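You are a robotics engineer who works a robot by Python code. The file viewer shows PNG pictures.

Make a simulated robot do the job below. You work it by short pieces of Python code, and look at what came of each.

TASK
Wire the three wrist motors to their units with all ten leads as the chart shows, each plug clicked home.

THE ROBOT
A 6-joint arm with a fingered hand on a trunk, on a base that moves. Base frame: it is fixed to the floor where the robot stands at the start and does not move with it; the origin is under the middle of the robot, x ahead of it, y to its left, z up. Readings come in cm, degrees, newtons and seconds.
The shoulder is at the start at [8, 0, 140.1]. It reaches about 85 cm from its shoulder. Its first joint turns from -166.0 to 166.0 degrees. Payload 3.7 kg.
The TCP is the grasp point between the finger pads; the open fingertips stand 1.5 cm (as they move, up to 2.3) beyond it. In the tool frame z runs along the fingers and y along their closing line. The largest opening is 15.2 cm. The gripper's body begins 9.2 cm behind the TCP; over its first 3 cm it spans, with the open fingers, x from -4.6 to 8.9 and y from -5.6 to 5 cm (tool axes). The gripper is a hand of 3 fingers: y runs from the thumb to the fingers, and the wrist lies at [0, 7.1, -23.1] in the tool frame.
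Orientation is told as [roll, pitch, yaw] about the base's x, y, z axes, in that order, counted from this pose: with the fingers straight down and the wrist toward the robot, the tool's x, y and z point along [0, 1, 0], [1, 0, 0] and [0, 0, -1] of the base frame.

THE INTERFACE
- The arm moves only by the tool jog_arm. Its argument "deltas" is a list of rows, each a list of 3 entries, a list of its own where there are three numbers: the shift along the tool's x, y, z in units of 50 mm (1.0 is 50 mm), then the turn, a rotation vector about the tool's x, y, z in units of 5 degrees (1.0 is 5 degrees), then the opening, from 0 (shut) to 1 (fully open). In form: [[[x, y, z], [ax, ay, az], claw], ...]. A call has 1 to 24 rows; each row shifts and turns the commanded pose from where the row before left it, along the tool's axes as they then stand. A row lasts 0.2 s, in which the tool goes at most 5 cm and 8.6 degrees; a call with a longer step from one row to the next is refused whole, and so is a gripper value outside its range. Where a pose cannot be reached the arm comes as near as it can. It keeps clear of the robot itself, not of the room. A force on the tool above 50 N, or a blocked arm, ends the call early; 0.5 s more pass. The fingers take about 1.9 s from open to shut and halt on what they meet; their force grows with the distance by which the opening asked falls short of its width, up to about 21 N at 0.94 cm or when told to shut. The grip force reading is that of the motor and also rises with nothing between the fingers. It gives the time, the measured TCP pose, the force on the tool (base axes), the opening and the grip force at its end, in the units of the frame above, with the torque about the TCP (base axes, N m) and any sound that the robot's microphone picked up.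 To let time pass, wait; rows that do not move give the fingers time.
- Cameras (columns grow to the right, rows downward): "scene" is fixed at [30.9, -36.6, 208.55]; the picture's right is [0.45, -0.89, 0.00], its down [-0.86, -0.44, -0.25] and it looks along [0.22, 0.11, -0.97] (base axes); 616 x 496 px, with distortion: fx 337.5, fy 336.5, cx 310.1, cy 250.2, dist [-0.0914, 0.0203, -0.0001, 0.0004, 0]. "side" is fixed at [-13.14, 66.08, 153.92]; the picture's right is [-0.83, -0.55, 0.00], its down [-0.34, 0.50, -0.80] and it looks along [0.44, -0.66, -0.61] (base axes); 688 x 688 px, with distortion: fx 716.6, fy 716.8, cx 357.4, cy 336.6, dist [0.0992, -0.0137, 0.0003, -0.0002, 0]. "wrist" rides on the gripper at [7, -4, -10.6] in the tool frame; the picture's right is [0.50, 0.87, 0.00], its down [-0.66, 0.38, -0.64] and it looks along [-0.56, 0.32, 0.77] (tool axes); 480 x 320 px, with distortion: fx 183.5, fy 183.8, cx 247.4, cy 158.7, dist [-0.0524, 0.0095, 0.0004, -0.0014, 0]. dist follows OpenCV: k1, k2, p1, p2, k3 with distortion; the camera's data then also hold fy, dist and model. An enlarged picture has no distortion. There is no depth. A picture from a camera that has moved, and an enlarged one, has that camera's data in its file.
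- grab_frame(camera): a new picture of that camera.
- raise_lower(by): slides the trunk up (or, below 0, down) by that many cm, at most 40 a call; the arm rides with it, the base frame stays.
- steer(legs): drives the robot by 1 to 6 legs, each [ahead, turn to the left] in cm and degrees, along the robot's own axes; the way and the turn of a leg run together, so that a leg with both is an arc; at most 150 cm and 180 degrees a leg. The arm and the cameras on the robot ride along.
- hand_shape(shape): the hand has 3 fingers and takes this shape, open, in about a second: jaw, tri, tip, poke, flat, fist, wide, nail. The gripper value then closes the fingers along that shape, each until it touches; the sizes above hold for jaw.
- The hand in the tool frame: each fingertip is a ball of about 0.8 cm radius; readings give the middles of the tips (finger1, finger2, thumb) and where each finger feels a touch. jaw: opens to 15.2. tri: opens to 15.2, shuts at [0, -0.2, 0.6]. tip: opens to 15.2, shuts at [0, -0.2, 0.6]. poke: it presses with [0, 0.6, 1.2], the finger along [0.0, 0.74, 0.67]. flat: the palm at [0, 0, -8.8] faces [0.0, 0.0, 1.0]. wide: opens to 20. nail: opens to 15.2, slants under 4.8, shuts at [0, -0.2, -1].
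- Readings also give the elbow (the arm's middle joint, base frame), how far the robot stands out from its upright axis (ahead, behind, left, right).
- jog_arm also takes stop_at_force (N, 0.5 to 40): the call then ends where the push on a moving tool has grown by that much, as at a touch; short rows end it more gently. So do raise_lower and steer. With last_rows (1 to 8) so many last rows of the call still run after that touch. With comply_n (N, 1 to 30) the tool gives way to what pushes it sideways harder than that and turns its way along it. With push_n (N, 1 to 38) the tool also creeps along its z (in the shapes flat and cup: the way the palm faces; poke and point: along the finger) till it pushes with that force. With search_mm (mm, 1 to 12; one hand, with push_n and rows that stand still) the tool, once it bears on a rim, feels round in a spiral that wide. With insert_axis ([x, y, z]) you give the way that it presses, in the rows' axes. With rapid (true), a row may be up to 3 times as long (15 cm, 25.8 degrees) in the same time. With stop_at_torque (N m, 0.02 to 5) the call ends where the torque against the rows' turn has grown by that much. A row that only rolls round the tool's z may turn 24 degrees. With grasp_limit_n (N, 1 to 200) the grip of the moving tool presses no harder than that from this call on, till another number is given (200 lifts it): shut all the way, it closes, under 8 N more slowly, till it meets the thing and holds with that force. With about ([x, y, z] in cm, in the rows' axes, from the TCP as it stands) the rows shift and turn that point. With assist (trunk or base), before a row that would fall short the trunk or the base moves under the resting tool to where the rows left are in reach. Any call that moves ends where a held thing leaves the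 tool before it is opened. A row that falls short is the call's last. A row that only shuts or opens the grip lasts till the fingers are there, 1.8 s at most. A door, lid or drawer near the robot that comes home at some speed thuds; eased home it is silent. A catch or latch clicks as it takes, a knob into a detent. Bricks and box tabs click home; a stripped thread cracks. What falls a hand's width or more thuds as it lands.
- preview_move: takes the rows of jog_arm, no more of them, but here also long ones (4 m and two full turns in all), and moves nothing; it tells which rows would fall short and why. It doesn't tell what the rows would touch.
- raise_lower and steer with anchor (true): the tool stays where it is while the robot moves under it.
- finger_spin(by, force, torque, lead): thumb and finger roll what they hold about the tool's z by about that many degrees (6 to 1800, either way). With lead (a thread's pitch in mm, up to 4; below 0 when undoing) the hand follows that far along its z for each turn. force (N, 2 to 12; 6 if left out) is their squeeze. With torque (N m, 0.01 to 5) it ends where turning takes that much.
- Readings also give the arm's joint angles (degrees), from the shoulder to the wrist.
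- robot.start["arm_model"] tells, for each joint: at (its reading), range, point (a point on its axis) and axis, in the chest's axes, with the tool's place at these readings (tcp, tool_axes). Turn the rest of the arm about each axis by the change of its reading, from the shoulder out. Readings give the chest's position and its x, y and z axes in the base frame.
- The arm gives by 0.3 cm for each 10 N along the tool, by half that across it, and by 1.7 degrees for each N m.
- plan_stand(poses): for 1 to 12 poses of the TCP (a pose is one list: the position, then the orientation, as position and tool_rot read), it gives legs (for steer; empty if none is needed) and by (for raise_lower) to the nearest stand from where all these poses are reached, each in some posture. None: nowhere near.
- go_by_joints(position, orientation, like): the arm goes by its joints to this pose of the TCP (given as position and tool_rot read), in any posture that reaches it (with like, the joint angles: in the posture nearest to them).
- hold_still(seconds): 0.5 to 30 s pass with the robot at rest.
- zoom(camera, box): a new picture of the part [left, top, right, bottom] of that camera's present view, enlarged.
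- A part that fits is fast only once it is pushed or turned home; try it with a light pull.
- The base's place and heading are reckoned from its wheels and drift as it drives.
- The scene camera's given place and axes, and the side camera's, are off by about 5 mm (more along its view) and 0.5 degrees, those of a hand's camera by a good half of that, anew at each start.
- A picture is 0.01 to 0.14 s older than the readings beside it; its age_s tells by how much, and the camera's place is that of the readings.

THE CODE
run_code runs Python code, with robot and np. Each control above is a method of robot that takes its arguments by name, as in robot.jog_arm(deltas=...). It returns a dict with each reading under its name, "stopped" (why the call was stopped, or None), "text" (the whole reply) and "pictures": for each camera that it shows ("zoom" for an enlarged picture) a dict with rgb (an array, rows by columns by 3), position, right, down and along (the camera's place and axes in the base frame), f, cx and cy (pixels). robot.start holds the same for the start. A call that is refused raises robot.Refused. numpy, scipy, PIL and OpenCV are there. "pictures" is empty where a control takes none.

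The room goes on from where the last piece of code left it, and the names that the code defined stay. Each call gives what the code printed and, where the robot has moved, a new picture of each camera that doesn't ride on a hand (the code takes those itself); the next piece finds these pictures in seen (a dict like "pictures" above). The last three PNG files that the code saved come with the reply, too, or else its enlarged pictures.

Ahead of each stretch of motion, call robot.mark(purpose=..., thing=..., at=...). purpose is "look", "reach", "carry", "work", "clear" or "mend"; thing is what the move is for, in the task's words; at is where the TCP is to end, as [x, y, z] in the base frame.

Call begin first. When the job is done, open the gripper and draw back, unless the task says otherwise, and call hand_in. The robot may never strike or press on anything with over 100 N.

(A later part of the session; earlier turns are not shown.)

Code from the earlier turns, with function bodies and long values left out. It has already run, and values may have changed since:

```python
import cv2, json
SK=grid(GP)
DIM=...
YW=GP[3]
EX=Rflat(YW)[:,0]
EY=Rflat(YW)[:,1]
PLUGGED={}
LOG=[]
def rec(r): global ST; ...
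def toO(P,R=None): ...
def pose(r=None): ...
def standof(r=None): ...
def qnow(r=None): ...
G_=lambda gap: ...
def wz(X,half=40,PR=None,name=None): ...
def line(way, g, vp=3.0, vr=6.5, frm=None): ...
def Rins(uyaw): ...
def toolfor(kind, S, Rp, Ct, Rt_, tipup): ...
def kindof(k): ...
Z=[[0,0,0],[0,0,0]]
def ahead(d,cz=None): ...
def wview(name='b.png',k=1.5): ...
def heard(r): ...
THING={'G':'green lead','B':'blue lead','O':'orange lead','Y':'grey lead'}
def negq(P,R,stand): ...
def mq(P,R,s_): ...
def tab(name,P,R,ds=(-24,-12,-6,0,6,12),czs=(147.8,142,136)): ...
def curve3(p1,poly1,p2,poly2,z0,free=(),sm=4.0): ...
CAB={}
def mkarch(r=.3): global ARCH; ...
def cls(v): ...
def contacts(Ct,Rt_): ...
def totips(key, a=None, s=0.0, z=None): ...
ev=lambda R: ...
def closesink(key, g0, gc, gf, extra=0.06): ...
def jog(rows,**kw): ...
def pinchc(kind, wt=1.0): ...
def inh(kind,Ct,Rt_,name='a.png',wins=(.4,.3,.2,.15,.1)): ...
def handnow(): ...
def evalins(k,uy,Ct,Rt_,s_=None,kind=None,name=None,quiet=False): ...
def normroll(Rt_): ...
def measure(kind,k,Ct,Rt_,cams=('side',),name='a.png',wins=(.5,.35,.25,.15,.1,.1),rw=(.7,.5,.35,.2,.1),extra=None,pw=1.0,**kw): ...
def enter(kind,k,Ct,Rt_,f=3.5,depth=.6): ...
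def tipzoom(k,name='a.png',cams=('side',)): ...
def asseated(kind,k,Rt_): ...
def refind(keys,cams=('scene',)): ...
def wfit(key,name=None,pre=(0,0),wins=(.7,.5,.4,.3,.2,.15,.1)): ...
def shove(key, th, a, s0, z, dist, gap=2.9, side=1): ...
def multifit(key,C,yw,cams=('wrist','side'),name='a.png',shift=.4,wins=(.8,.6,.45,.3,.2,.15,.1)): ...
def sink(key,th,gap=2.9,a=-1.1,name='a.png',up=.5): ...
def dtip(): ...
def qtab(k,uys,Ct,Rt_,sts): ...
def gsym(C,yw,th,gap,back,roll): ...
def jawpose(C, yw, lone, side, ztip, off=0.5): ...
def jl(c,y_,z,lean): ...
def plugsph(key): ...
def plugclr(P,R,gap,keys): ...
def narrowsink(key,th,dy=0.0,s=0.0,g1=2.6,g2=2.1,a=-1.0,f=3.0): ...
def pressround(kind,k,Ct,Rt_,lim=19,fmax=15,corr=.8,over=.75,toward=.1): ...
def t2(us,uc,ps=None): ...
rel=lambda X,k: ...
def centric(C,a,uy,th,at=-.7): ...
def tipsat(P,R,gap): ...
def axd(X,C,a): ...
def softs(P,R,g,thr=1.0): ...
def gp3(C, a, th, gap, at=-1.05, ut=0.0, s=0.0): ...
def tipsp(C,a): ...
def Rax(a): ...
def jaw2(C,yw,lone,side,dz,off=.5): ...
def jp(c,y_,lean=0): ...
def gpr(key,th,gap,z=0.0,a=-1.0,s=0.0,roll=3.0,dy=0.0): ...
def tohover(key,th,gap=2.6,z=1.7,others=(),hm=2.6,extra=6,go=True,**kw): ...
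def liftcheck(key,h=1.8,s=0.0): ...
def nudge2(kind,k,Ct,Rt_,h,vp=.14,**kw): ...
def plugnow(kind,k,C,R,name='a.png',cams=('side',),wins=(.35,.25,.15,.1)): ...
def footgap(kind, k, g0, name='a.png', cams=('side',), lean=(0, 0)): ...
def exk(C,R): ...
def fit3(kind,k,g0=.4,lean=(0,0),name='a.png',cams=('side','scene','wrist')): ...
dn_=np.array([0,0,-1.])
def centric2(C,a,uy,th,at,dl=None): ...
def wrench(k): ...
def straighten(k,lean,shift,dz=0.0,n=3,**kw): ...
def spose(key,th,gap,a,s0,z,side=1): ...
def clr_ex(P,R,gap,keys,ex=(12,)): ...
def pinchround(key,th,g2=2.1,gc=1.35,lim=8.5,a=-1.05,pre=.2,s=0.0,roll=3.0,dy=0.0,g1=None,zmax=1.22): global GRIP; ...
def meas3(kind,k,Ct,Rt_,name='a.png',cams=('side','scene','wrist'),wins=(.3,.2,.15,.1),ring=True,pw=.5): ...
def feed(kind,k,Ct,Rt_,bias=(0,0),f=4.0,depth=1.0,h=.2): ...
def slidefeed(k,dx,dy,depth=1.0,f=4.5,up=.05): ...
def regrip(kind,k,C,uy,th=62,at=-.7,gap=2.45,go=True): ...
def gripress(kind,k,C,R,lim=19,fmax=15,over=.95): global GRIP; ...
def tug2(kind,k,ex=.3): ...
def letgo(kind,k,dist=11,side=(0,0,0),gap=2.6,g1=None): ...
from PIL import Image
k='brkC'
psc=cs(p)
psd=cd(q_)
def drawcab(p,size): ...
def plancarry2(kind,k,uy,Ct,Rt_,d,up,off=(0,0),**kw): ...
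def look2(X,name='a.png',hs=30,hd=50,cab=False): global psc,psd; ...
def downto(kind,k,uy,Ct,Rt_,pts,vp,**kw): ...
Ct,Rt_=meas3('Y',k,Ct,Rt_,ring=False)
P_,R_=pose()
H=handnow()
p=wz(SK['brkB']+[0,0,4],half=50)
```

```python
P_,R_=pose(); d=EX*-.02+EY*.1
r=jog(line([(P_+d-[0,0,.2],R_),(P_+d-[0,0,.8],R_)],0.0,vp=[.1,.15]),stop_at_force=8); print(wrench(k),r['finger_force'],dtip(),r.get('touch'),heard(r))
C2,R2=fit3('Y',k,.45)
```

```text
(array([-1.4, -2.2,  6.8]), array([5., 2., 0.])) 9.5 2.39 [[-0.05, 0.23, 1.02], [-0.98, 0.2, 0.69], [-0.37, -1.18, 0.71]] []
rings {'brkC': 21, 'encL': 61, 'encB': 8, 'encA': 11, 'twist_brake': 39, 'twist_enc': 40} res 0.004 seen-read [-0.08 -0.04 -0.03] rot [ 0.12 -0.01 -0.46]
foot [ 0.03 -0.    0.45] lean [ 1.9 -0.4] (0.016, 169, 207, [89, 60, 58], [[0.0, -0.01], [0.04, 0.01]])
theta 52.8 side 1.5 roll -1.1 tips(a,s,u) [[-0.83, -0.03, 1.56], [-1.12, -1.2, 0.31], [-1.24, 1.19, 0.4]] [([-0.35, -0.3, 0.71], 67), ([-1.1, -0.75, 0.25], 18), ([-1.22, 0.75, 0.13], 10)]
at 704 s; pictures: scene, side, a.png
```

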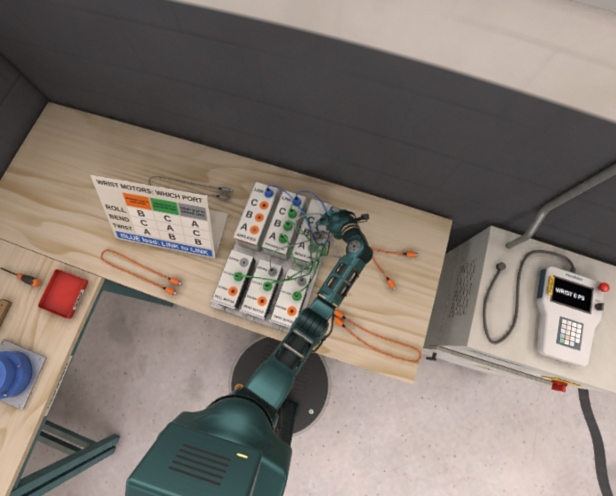

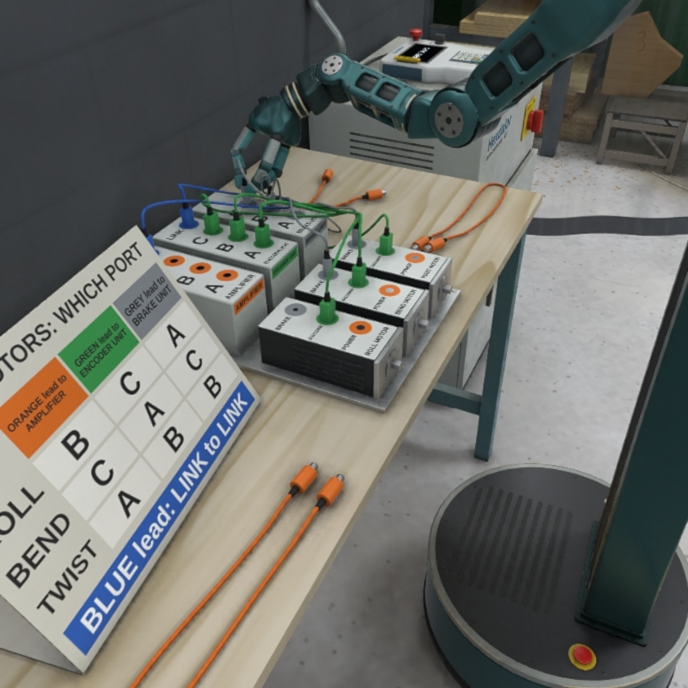

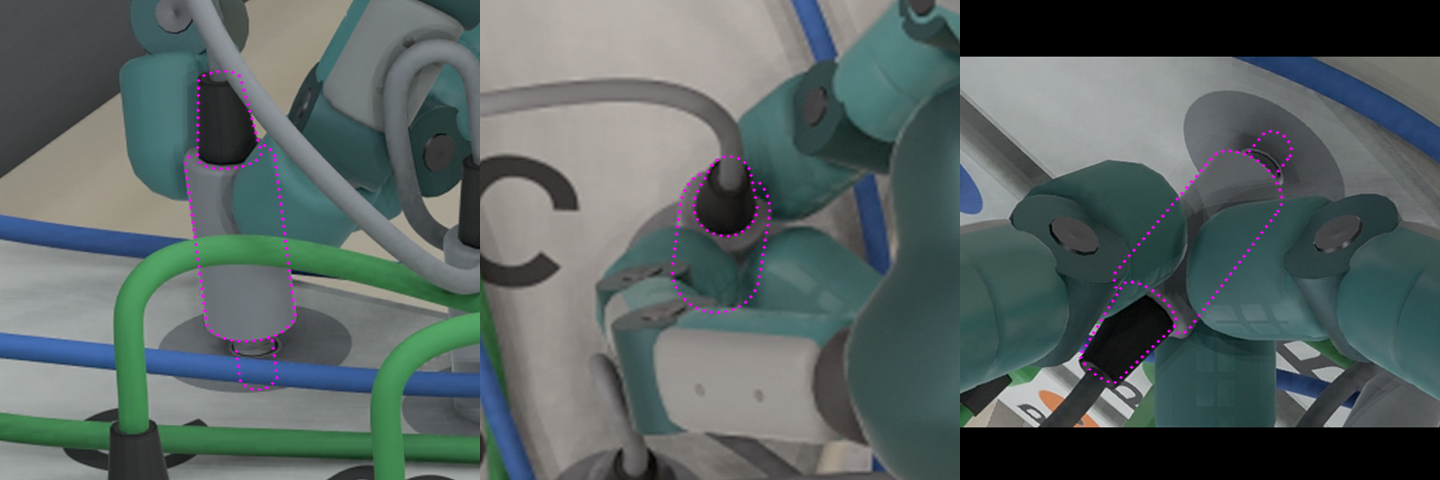

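```python
P_,R_=pose(); d=EX*-.05+EY*-.03
r=jog(line([(P_+d-[0,0,.5],R_)],0.0,vp=.13),stop_at_force=6); print(wrench(k),r['finger_force'],dtip(),r.get('touch'),heard(r))
C2,R2=fit3('Y',k,.3)
```

```text
(array([-0.4, -1.3, 10.6]), array([-0.,  5.,  2.])) 10.0 2.39 [[0.03, 0.19, 1.0], [-1.05, 0.19, 0.72], [-0.32, -1.17, 0.59]] []
rings {'brkC': 21, 'encL': 61, 'encA': 8, 'twist_brake': 39, 'twist_enc': 41} res 0.006 seen-read [0.08 0.02 0.16] rot [ 0.17  0.14 -0.54]
foot [ 0.01 -0.02  0.32] lean [ 0.9 -2. ] (0.017, 190, 218, [96, 57, 65], [[-0.0, -0.0], [0.05, 0.0]])
theta 54.6 side 1.5 roll -1.0 tips(a,s,u) [[-0.89, -0.11, 1.45], [-1.05, -1.19, 0.3], [-1.16, 1.19, 0.4]] [([-0.28, -0.23, 0.78], 74), ([-1.04, -0.78, 0.17], 13), ([-1.21, 0.76, 0.24], 17)]
at 705 s; pictures: scene, side, a.png
```

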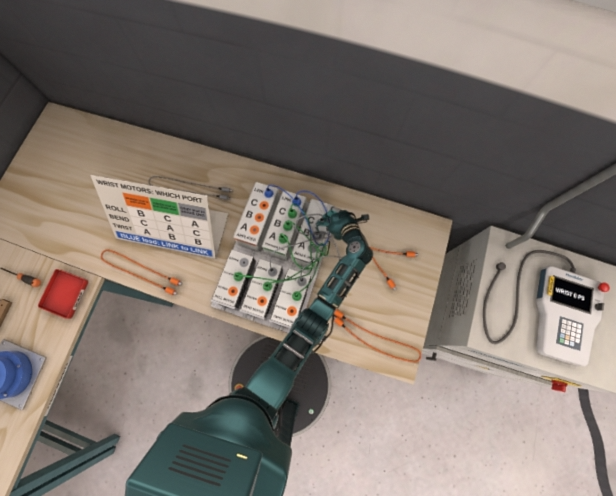

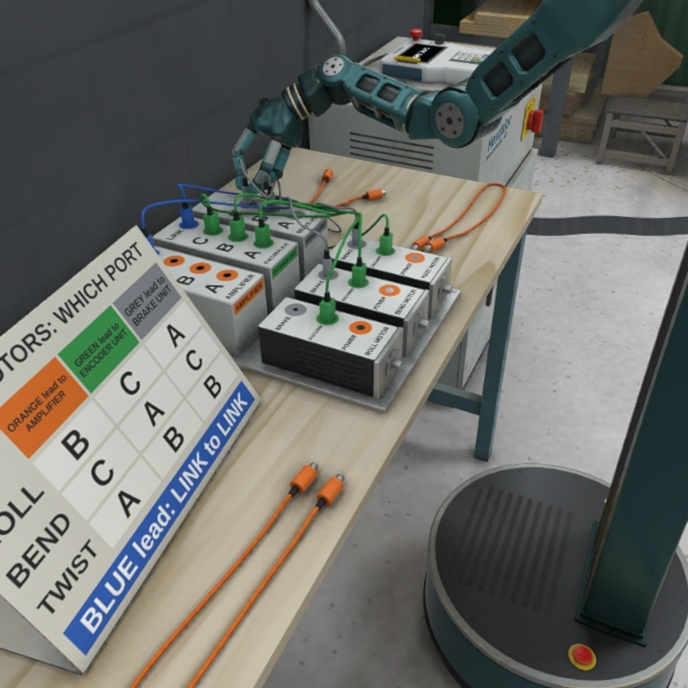

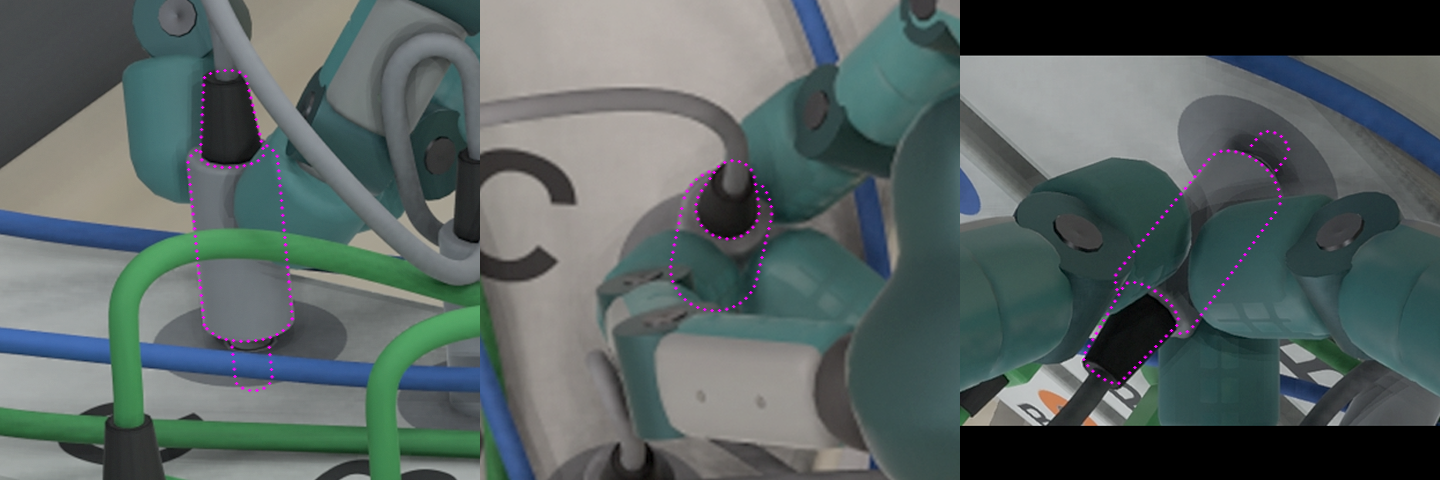

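```python
P_,R_=pose(); d=EX*-.0+EY*.04
r=jog(line([(P_+d-[0,0,.4],R_)],0.0,vp=.13),stop_at_force=6); print(wrench(k),r['finger_force'],dtip(),r.get('touch'),heard(r))
C2,R2=fit3('Y',k,.1)
```

```text
(array([-1.1, -0.7, 10.7]), array([-1.,  1., -1.])) 9.5 2.5 [[-0.04, 0.23, 1.02], [-1.02, 0.2, 0.67], [-0.42, -1.05, 0.64]] ['heard: snap']
rings {'brkC': 21, 'encL': 54, 'twist_brake': 37, 'twist_enc': 43} res 0.005 seen-read [-0.09  0.12 -0.01] rot [ 0.21 -0.09 -0.47]
foot [ 0. -0.  0.] lean [ 0.9 -0.6] (0.014, 176, 214, [85, 57, 72], [[0.02, 0.0], [0.01, 0.0]])
theta 53.2 side 0.6 roll -0.5 tips(a,s,u) [[-0.76, -0.05, 1.48], [-0.97, -1.26, 0.34], [-1.04, 1.24, 0.42]] [([-0.18, -0.25, 0.75], 71), ([-0.97, -0.72, 0.27], 20), ([-1.07, 0.66, 0.21], 18)]
at 706 s; pictures: scene, side, a.png
```

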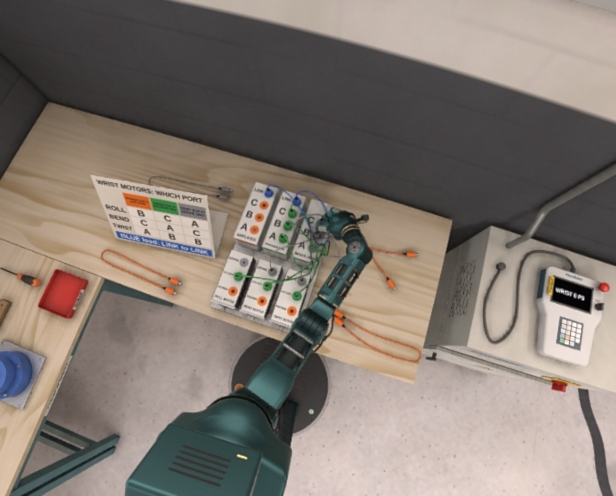

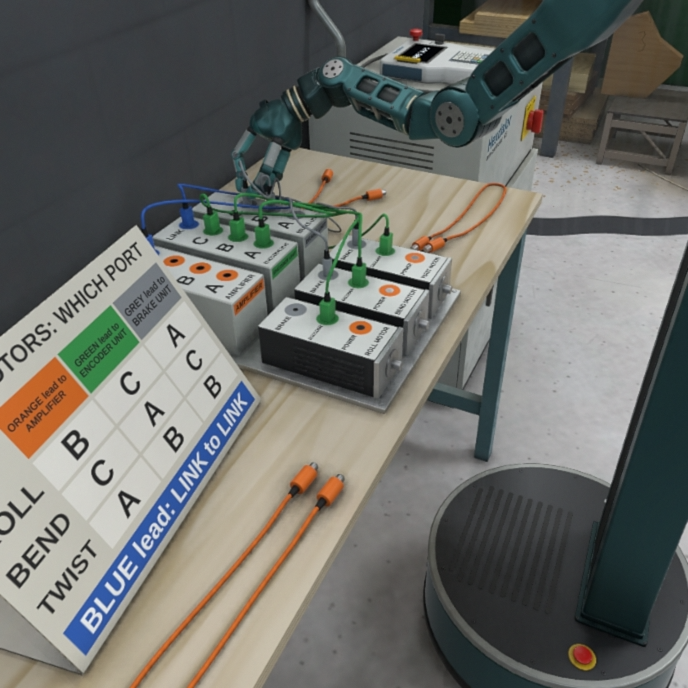

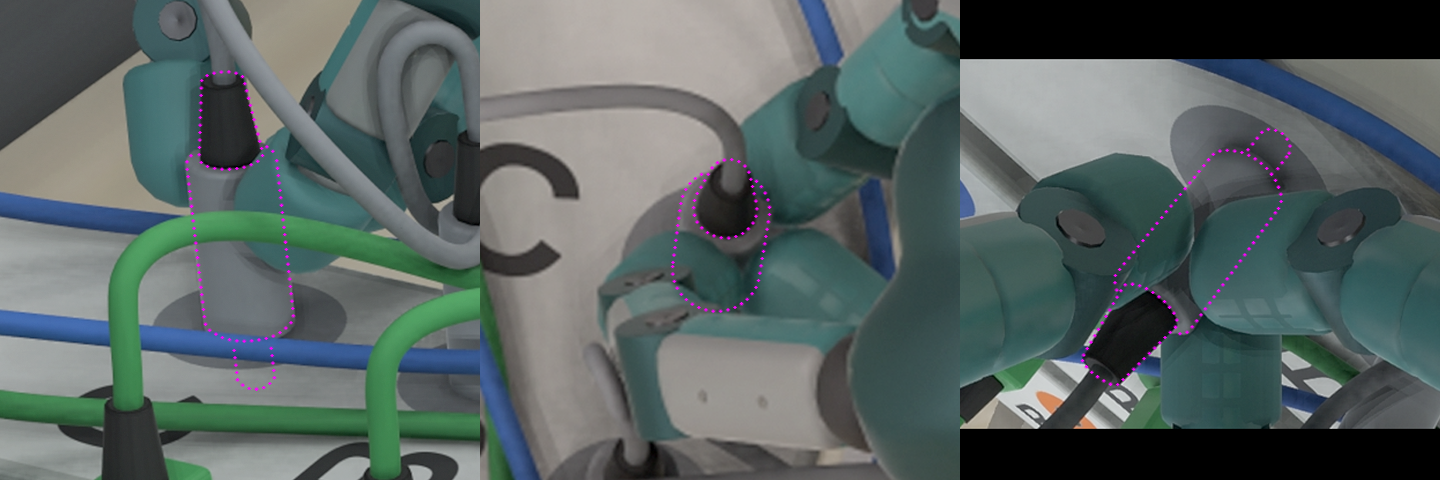

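```python
Fz,g_,C2,R2=tug2('Y',k,.45); print(Fz,g_,wrench(k),dtip())
```

```text
tug [0.98, -1.87, -4.98] []
rings {'brkC': 19, 'encL': 61, 'twist_brake': 37, 'twist_enc': 39} res 0.004 seen-read [ 0.06  0.   -0.14] rot [ 0.23  0.09 -0.49]
foot [ 0.   -0.    0.03] lean [-0.3  2. ] (0.014, 177, 204, [78, 52, 74], [[0.05, 0.01], [0.04, -0.03]])
theta 51.8 side -1.5 roll 1.2 tips(a,s,u) [[-0.85, -0.06, 1.46], [-1.08, -1.22, 0.39], [-1.07, 1.25, 0.3]] [([-0.25, -0.17, 0.71], 76), ([-1.1, -0.7, 0.3], 23), ([-1.14, 0.77, 0.25], 18)]
-4.98 0.03 (array([ 0.7, -2. , -5. ]), array([9., 5., 4.])) 2.48
at 707 s; pictures: scene, side, a.png
```

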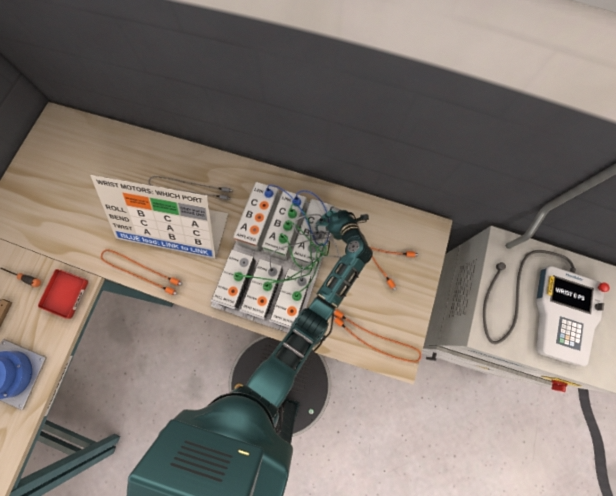

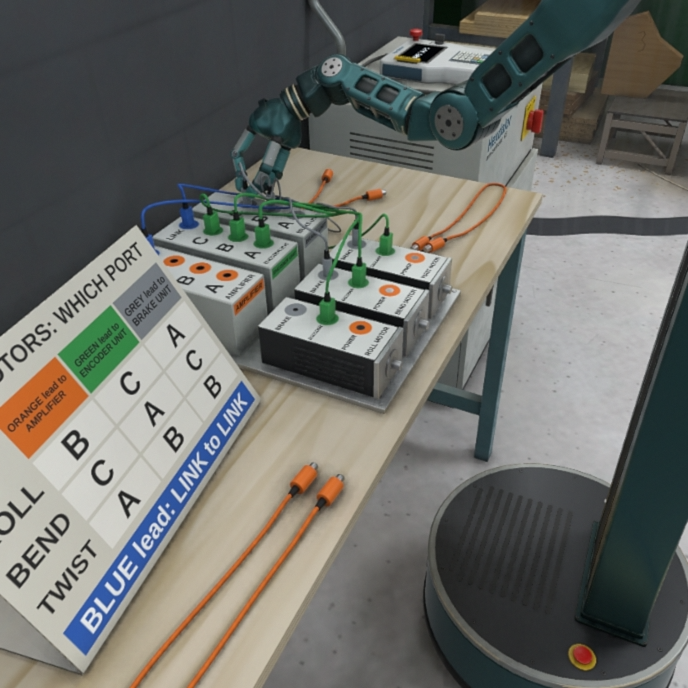

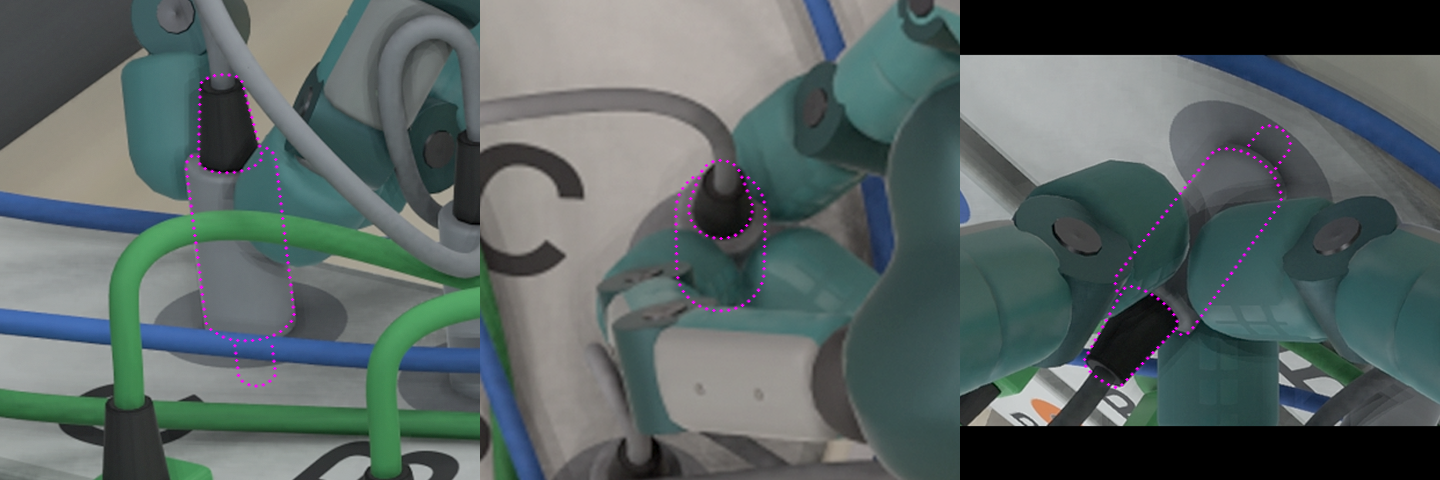

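```python
P_,R_=pose(); r=jog(line([(P_+[0,0,.2]-EY*.1,R_)],0.0,vp=.12)+[Z+[0.0]]*2); print(r.get('mean force'),wrench(k),heard(r),dtip()); C2,R2=fit3('Y',k,.05)
```

```text
[-0.09, -0.65, -7.92] (array([-0.2, -0.6, -7.9]), array([ 0., -0.,  0.])) [] 2.48
rings {'brkC': 20, 'encL': 61, 'encB': 8, 'twist_brake': 37, 'twist_enc': 40} res 0.005 seen-read [-0.04  0.02  0.17] rot [ 0.12  0.01 -0.49]
foot [ 0.01 -0.    0.1 ] lean [0.9 1.5] (0.017, 177, 214, [86, 53, 75], [[0.03, 0.01], [0.06, -0.04]])
theta 51.8 side -0.3 roll 0.2 tips(a,s,u) [[-0.9, -0.09, 1.47], [-1.12, -1.24, 0.39], [-1.15, 1.24, 0.34]] [([-0.41, -0.14, 0.68], 78), ([-1.13, -0.71, 0.28], 22), ([-1.14, 0.75, 0.29], 21)]
at 708 s; pictures: scene, side, a.png
```

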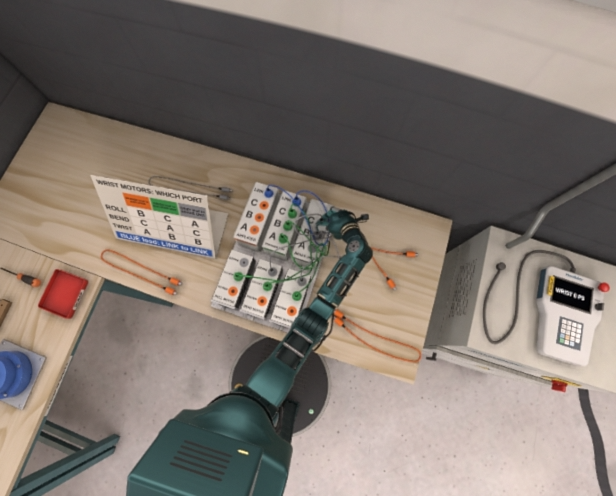

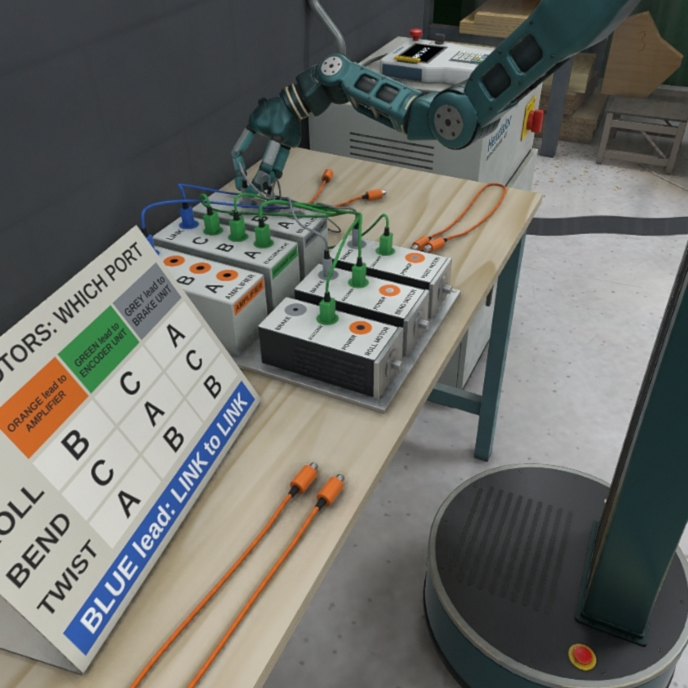

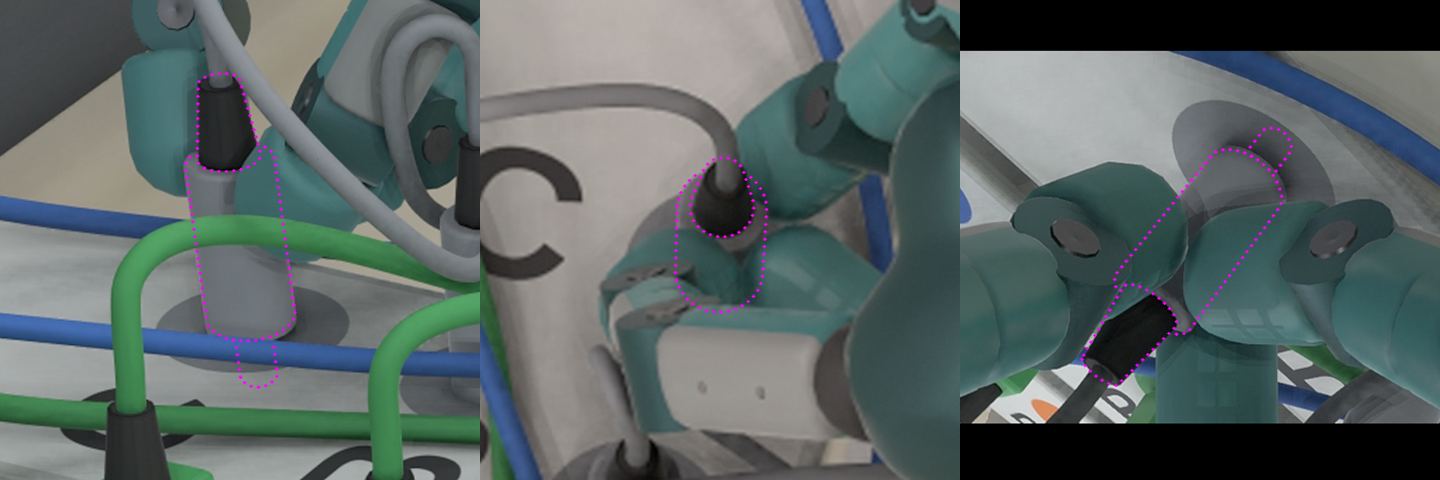

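```python
P_,R_=pose(); P1=P_-[0,0,.95]; P2=P_-[0,0,.55]+EX*.12; P3=P2+[0,0,1.0]-R_[:,2]*.7+EX*.2; P4=P2-R_[:,2]*6+[0,0,5.5]+EX*1.0
robot.mark(purpose='clear',thing=THING['Y'],at=toO(P4).tolist())
rows=line([(P1,R_)],0.0,vp=.33)+line([(P2,R_)],G_(2.15),vp=1,frm=(P1,R_))+[Z+[G_(2.15)]]*2+line([(P3,R_),(P4,R_)],G_(2.15),vp=[.6,1.6],frm=(P2,R_))
r=jog(rows); PLUGGED[k]='Y'; print(r['force'],heard(r))
C2,R2=fit3('Y',k,.05); look2(SK[k]+[-2,3,3],'b.png',hs=40,hd=60)
for i,l in enumerate(LOG[:170]):
    h=[x for x in l['text'].split('\n') if x.startswith('heard')]; F=l.get('mean force') or l.get('force')
    if h or (F and F[2]<-1.8) or (l.get('stopped') and l['position'][2]>90): print(i,round(l['time']),np.round(l['position'],1),F,l['finger_force'],h,(l.get('stopped') or '')[:75])
```

```text
[0.1, -0.2, -0.1] []
rings {'brkC': 58, 'brkB': 15, 'encL': 62, 'encC': 14, 'encB': 27, 'encA': 15, 'twist_brake': 37, 'twist_enc': 48} res 0.006 seen-read [ 0.03 -0.09  0.02] rot [ 0.14  0.05 -0.44]
foot [0.   0.   0.09] lean [1.6 0.1] (0.02, 301, 326, [112, 93, 121], [[0.02, 0.02], [0.01, 0.04]])
theta 52.8 side 1.1 roll -0.9 tips(a,s,u) [[-9.81, 0.5, 5.75], [-11.47, -1.18, 3.43], [-11.47, 2.18, 3.59]] []
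9 35 [ 39.7 -26.8  93.3] [-0.7, -0.8, -2.8] 21.2 [] stopped in row 12: the force on the tool changed by as much as was asked; t
10 38 [ 39.7 -26.8  92.5] [-3.7, -0.5, 8.4] 20.5 ['heard: snap'] 
11 40 [ 39.8 -26.7  92.6] [-0.6, -1.0, -9.4] 21.2 [] 
20 64 [ 70.6 -11.2  96.8] [-0.9, 0.3, 1.0] 20.9 [] stopped in row 11: the force on the tool changed by as much as was asked; t
22 66 [ 70.6 -11.2  96.3] [-0.4, 0.0, 0.1] 20.8 [] stopped in row 6: the force on the tool changed by as much as was asked; th
23 68 [ 70.4 -11.3  95.5] [-3.9, -0.7, 10.5] 21.0 ['heard: snap'] 
24 70 [ 70.5 -11.2  95.7] [-1.97, 0.09, -2.21] 20.5 [] 
31 90 [68.9 -0.3 96.5] [-0.8, -1.1, 0.9] 21.0 [] stopped in row 7: the force on the tool changed by as much as was asked; th
33 95 [68.7 -0.5 95.5] [-3.2, -1.1, 14.4] 21.3 ['heard: snap'] 
35 98 [68.9 -0.5 95.5] [-0.18, 0.2, -6.73] 21.3 [] stopped in row 5: the force on the tool changed by as much as was asked; th
53 162 [ 65.2 -11.9  95.6] [-2.3, 0.0, 15.1] 20.7 ['heard: snap'] 
54 164 [ 65.3 -12.   95.7] [0.0, -0.6, -1.1] 21.0 [] stopped in row 8: the force on the tool changed by as much as was asked; th
65 200 [36.4 -5.4 92.5] [-4.7, -1.8, 13.1] 20.1 ['heard: snap'] 
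66 202 [36.4 -5.4 92.8] [0.0, -0.7, -1.2] 20.9 [] stopped in row 7: the force on the tool changed by as much as was asked; th
77 234 [ 60.3 -12.8  95.4] [-3.1, -0.8, 12.1] 20.9 ['heard: snap'] 
78 236 [ 60.3 -12.9  95.6] [1.5, 2.38, -2.48] 21.5 [] 
94 308 [ 55.4 -13.4  95.8] [-0.2, 0.0, 1.5] 21.4 [] stopped in row 8: the force on the tool changed by as much as was asked; th
95 310 [ 55.5 -13.4  95.1] [0.8, 0.2, 13.2] 21.0 ['heard: snap'] 
96 311 [ 55.6 -13.5  95.4] [1.14, 0.2, -7.51] 21.6 [] 
100 322 [ 62.2 -12.3  97.8] [-0.8, 1.0, 5.5] 6.4 [] stopped in row 9: the force on the tool changed by as much as was asked; th
101 324 [ 62.2 -12.4  97.8] [0.21, 0.33, -4.5] 7.9 [] 
123 381 [ 38.2 -16.   93.3] [0.3, 0.2, 0.8] 20.6 [] stopped in row 8: the force on the tool changed by as much as was asked; th
124 383 [ 38.2 -15.9  92.8] [-0.8, -0.2, 10.9] 20.8 ['heard: snap'] 
125 384 [ 38.5 -16.   92.9] [-0.48, 0.35, -7.35] 21.3 [] 
162 460 [ 47.4 -27.4  91.9] [0.9, -0.1, 13.5] 18.6 ['heard: snap'] 
163 462 [ 47.5 -27.2  92. ] [0.69, -2.51, -6.38] 19.0 []
at 712 s; pictures: scene, side, a.png, b.png
```

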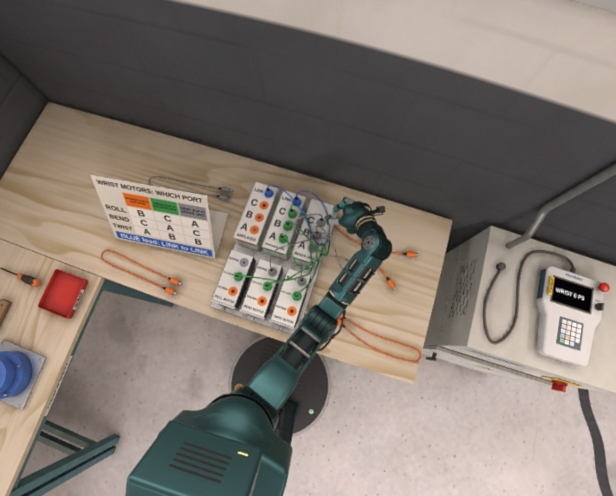

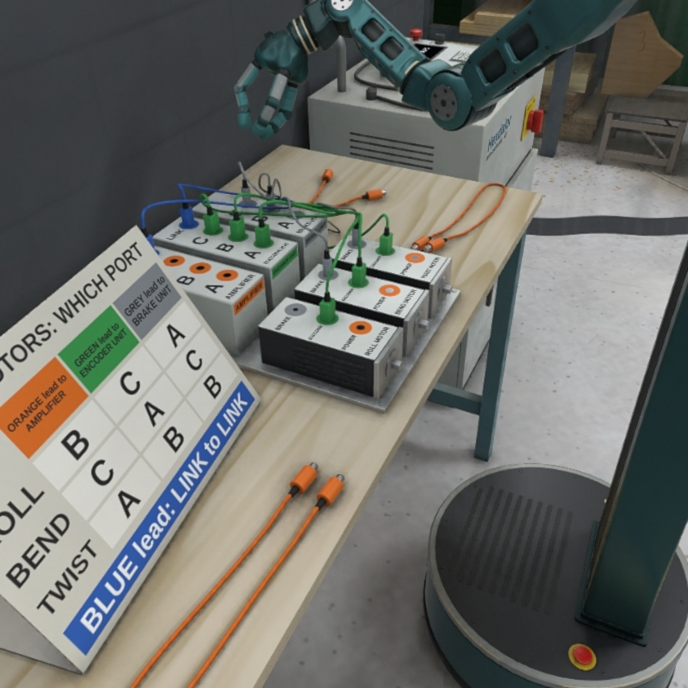

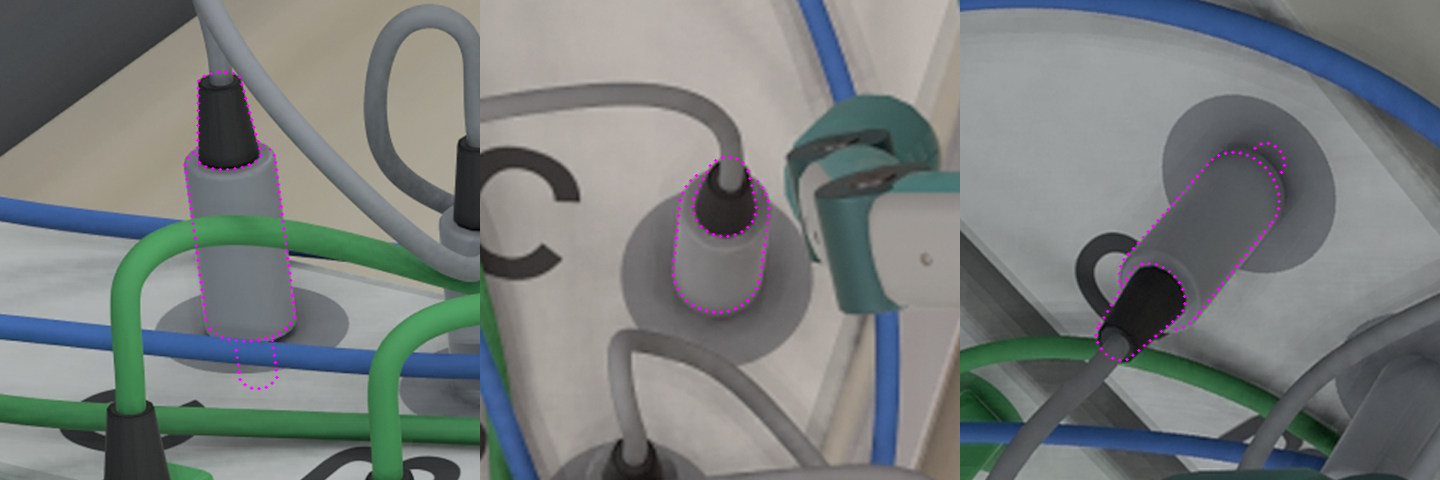

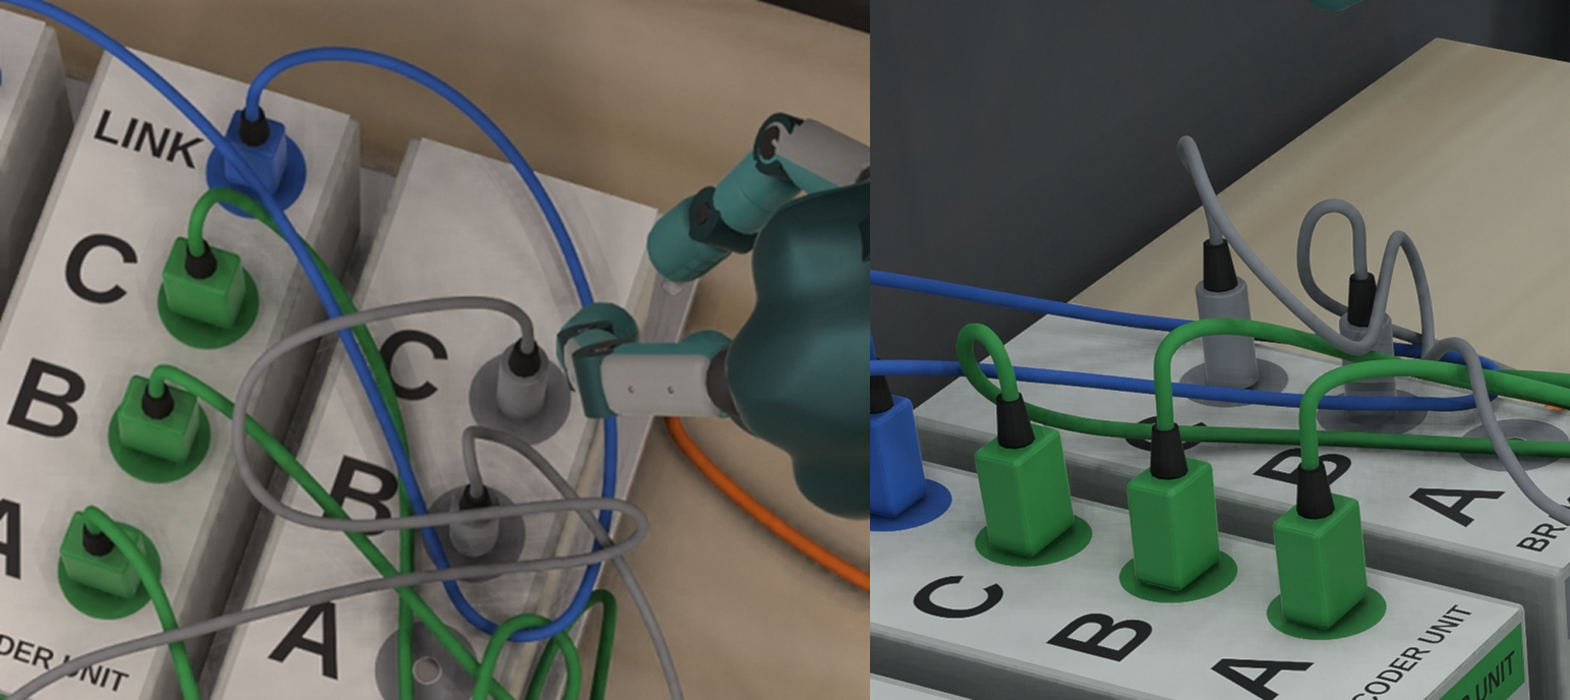

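```python
for k_ in ('encL','encC','encB','roll_enc'):
    kd=kindof(k_); C=SK[k_]+[0,0,DIM[kd]['L']/2+.1]
    for uy in (270,90):
        for th in (78,90):
            Pt,Rt=centric2(C,dn_,uy,th,-.7); q=negq(Pt,Rt,standof())
            print(k_,uy,th,mq(Pt,Rt,standof()),mq(Pt+[0,0,8],Rt,standof()),mq(Pt,Rt,ahead(5)),None if q is None else q.round(),softs(Pt,Rt,3.0,.3)[1])
look2(SK['encC']+[1,0,4],'a.png',hs=30,hd=50); print(qnow(),pose()[0])
```

```text
encL 270 78     --      19/ 18/16  18/ 15/ 8 None {'units': (0.7, 0), 'encL': (0.6, 6), 'encC': (0.1, 7)}
encL 270 90     --      15/ 18/17  14/ 16/ 9 None {'units': (1.3, 0), 'encL': (0.6, 12), 'encC': (0.4, 7)}
encL 90 78     --         --         --     None {'units': (0.7, 0), 'encL': (0.6, 6), 'encC': (0.1, 13)}
encL 90 90     --         --         --     None {'units': (1.3, 0), 'encL': (0.6, 12), 'encC': (0.4, 13)}
encC 270 78  18/ 15/ 8  11/ 17/10  13/ 12/ 5 [ -3.  45.   0.  55.  29. -62. 154.] {'units': (0.8, 0), 'encL': (0.1, 13), 'encC': (0.6, 6), 'encB': (0.1, 7)}
encC 270 90  14/ 16/ 9  10/ 19/12  11/ 13/ 6 [ -8.  46.   0.  54.  14. -63. 158.] {'units': (1.3, 0), 'encL': (0.4, 13), 'encC': (0.6, 12), 'encB': (0.4, 7)}
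encC 90 78     --         --         --     None {'units': (0.8, 0), 'encL': (0.1, 7), 'encC': (0.6, 6), 'encB': (0.1, 13)}
encC 90 90     --         --         --     None {'units': (1.3, 0), 'encL': (0.4, 7), 'encC': (0.6, 12), 'encB': (0.4, 13)}
encB 270 78  13/ 14/ 7   7/ 14/ 8   9/ 11/ 4 [ -3.  34.   0.  75.  26. -70. 159.] {'units': (0.8, 0), 'encC': (0.1, 13), 'encB': (0.6, 12), 'encA': (0.1, 7)}
encB 270 90  10/ 14/ 8   7/ 15/ 9   8/ 11/ 5 [ -9.  36.   0.  75.  13. -72. 162.] {'units': (1.3, 0), 'encC': (0.4, 13), 'encB': (0.6, 12), 'encA': (0.4, 7)}
encB 90 78     --         --         --     None {'units': (0.8, 0), 'encC': (0.1, 7), 'encB': (0.6, 6), 'encA': (0.1, 13)}
encB 90 90     --         --         --     None {'units': (1.3, 0), 'encC': (0.4, 7), 'encB': (0.6, 0), 'encA': (0.4, 13)}
roll_enc 270 78     --       0/ 14/13   4/ 14/ 9 None {'motors': (0.8, 0), 'roll_enc': (0.6, 12)}
roll_enc 270 90     --         --       5/ 13/10 None {'motors': (1.4, 0), 'roll_enc': (0.6, 0)}
roll_enc 90 78     --         --         --     None {'motors': (0.8, 0), 'roll_enc': (0.6, 12)}
roll_enc 90 90     --         --         --     None {'motors': (1.4, 0), 'roll_enc': (0.6, 0)}
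[ 21.3  39.7   0.   75.5  48.5 -70.9 166.6] [ 69.47 -26.89 106.48]
at 712 s; pictures: a.png
```

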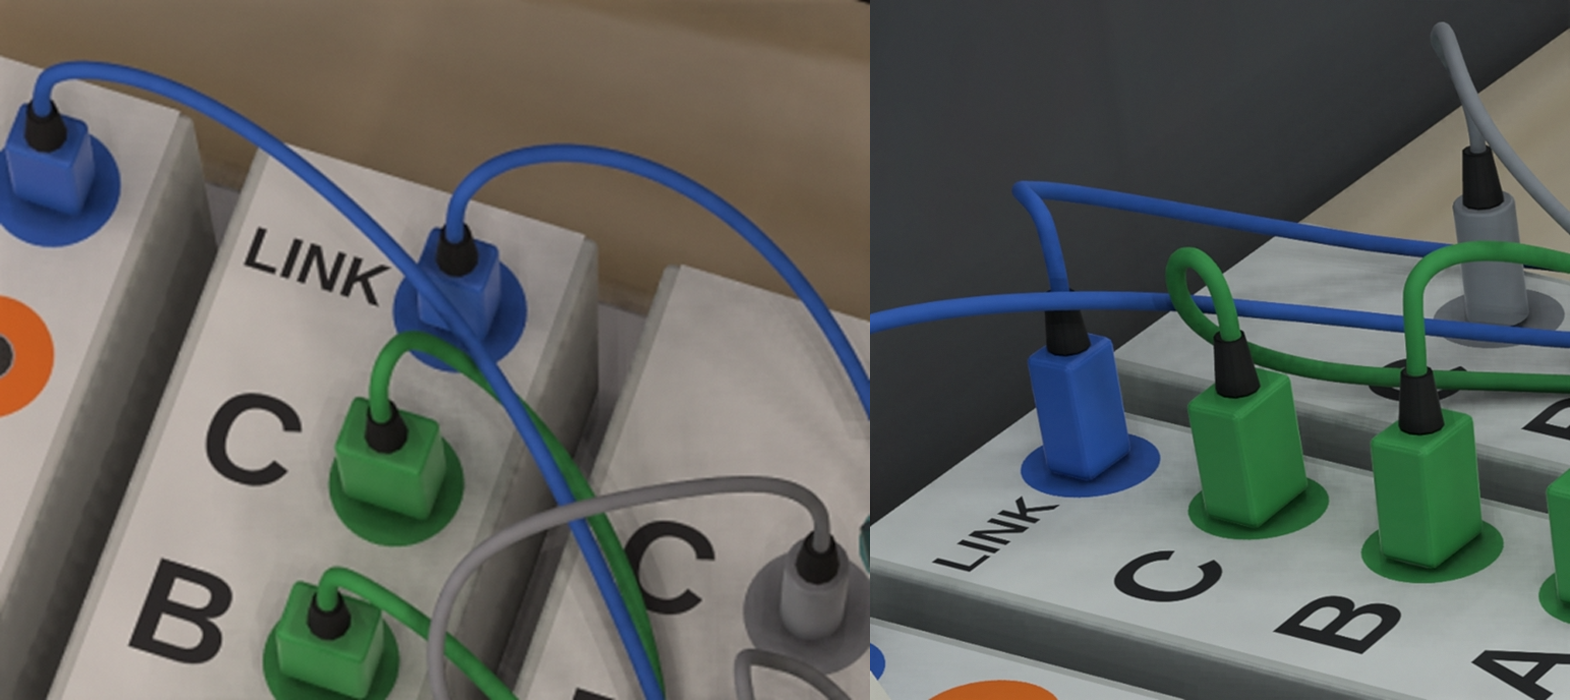

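```python
def trace(pS,pD,z0,**kw):
    kx=psc['rgb'].shape[1]/870; ky=psd['rgb'].shape[1]/700
    return curve3(psc,np.array(pS)*kx-.5,psd,(np.array(pD)-[870,0])*ky-.5,z0,**kw)
Ba=trace([(200,100),(270,142),(340,200),(400,258),(450,315),(500,385),(545,450),(590,535),(625,615),(655,695)],[(800,338),(870,322),(950,308),(1050,300),(1150,299),(1250,305),(1350,315),(1450,327),(1570,340),(1680,352)],[100,100,99,97,95])
Bb=trace([(456,235),(458,200),(480,175),(530,156),(590,152),(660,170),(730,210),(790,270),(835,335),(868,395)],[(1062,295),(1055,250),(1040,212),(1022,188),(1100,195),(1200,212),(1300,228),(1400,243),(1460,250),(1560,262)],[98,100,101,100.5,99,97,95.5,95])
Gc=trace([(382,420),(382,375),(395,348),(420,340),(450,352),(490,385),(530,430),(575,490),(615,560),(645,630)],[(1230,335),(1222,295),(1205,262),(1187,253),(1175,270),(1185,305),(1215,335),(1260,358),(1340,375),(1440,382),(1570,382)],[98,100,100,99,97,95.5,94.5,94,93.7])
Gb=trace([(330,610),(332,580),(350,578),(390,597),(440,632),(510,695)],[(1417,372),(1413,320),(1415,280),(1440,258),(1490,250),(1570,262),(1680,300)],[98,100.5,101,100.5,99.5])
Pc=trace([(820,540),(810,505),(770,487),(700,485),(620,497),(540,520),(475,560),(440,620),(437,690)],[(1478,150),(1465,90),(1440,30),(1460,75),(1500,140),(1570,230),(1660,290)],[98.3,101,102.5,102.5,102,101,100.5,100])
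for n,X in (('Ba',Ba),('Bb',Bb),('Gc',Gc),('Gb',Gb),('Pc',Pc)): print(n,rel(X,'encL').round(1).tolist())
CAB['B']=np.vstack([Ba,CAB['B'][4:]]); CAB['Bb']=Bb; CAB['G2']=np.vstack([Gc,CAB['G2'][6:]]); CAB['Yp']=np.vstack([Pc,[(62.5,-19.3,99.5),(64.5,-23,99.5),(66.5,-26,99),(66.5,-27,97),(65,-25.3,95.3),(62,-22.8,96.4),(58.5,-20.2,98.6),(55,-17.6,99.2),(51,-14.5,99.2),(48,-13.2,98.8),(46,-14,97.5)]])
CAB['Yq']=np.array([(64.5,-23,98.2),(64.9,-22.6,100.4),(66,-22.5,100.8),(66.8,-22.9,99),(67.2,-24,96.5),(67,-26,94.5),(66,-28,92)]); mkarch()
look2(SK['encB']+[0,-3,4],'a.png',hs=44,hd=75,cab=True)
for k_ in ('encL','encC','encB'):
    kd=kindof(k_); C=SK[k_]+[0,0,DIM[kd]['L']/2+.1]; Pt,Rt=centric2(C,dn_,270,86,-.7)
    tab(k_,Pt,Rt,ds=(0,3,6),czs=(139,135)); print(softs(Pt,Rt,3.0,.3))
```

```text
Ba [[0.6, 6.6, 6.8], [0.3, 4.8, 6.3], [-0.4, 2.8, 5.7], [-1.1, 1.0, 5.2], [-2.0, -0.6, 4.7], [-3.1, -2.2, 4.0], [-4.1, -3.7, 3.4], [-5.6, -5.4, 2.7], [-7.1, -6.8, 2.1], [-8.7, -8.1, 1.5]]
Bb [[0.1, -0.0, 4.6], [0.2, -0.1, 6.5], [0.7, -0.5, 7.2], [1.9, -1.4, 6.4], [2.7, -2.6, 5.9], [3.2, -4.3, 5.0], [3.2, -6.1, 3.9], [2.5, -7.9, 2.9], [1.5, -9.4, 2.2], [0.5, -10.7, 1.5]]
Gc [[-5.1, 0.1, 4.6], [-4.6, 0.2, 6.4], [-3.9, 0.1, 6.6], [-3.3, -0.3, 6.0], [-2.9, -0.9, 4.7], [-2.9, -1.9, 3.3], [-3.3, -3.0, 2.2], [-4.1, -4.5, 1.3], [-5.3, -5.9, 0.6], [-6.7, -7.2, 0.3]]
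Gb [[-10.1, -0.3, 4.6], [-10.0, -0.4, 6.5], [-9.8, -0.8, 6.7], [-10.0, -1.9, 6.9], [-10.4, -3.3, 6.5], [-11.0, -5.2, 5.5]]
Pc [[-5.1, -11.0, 5.7], [-4.8, -10.6, 7.0], [-5.1, -9.7, 8.3], [-6.0, -8.2, 9.3], [-7.1, -6.7, 10.1], [-8.4, -5.2, 10.4], [-9.6, -4.0, 10.1], [-10.9, -3.5, 9.0], [-12.0, -3.8, 7.4]]
encL                --      18/ 16/ 9  14/ 15/ 8 |  10/ 16/ 9  15/ 15/ 8  12/ 12/ 5
({}, {'units': (1.1, 0), 'encL': (0.6, 12), 'encC': (0.3, 7)})
encC             15/ 16/ 9  13/ 14/ 7  11/ 12/ 5 |  13/ 13/ 6  10/ 11/ 4   9/  8/ 1
({'B': (-0.6, 14)}, {'units': (1.2, 0), 'encL': (0.3, 13), 'encC': (0.6, 12), 'encB': (0.3, 7)})
encB             11/ 14/ 8   9/ 12/ 6   8/ 10/ 4 |   9/ 11/ 5   7/  9/ 3   6/  7/ 1
({'Yp': (-0.2, 4)}, {'units': (1.2, 0), 'encC': (0.3, 13), 'encB': (0.6, 12), 'encA': (0.3, 7)})
at 712 s; pictures: a.png
```

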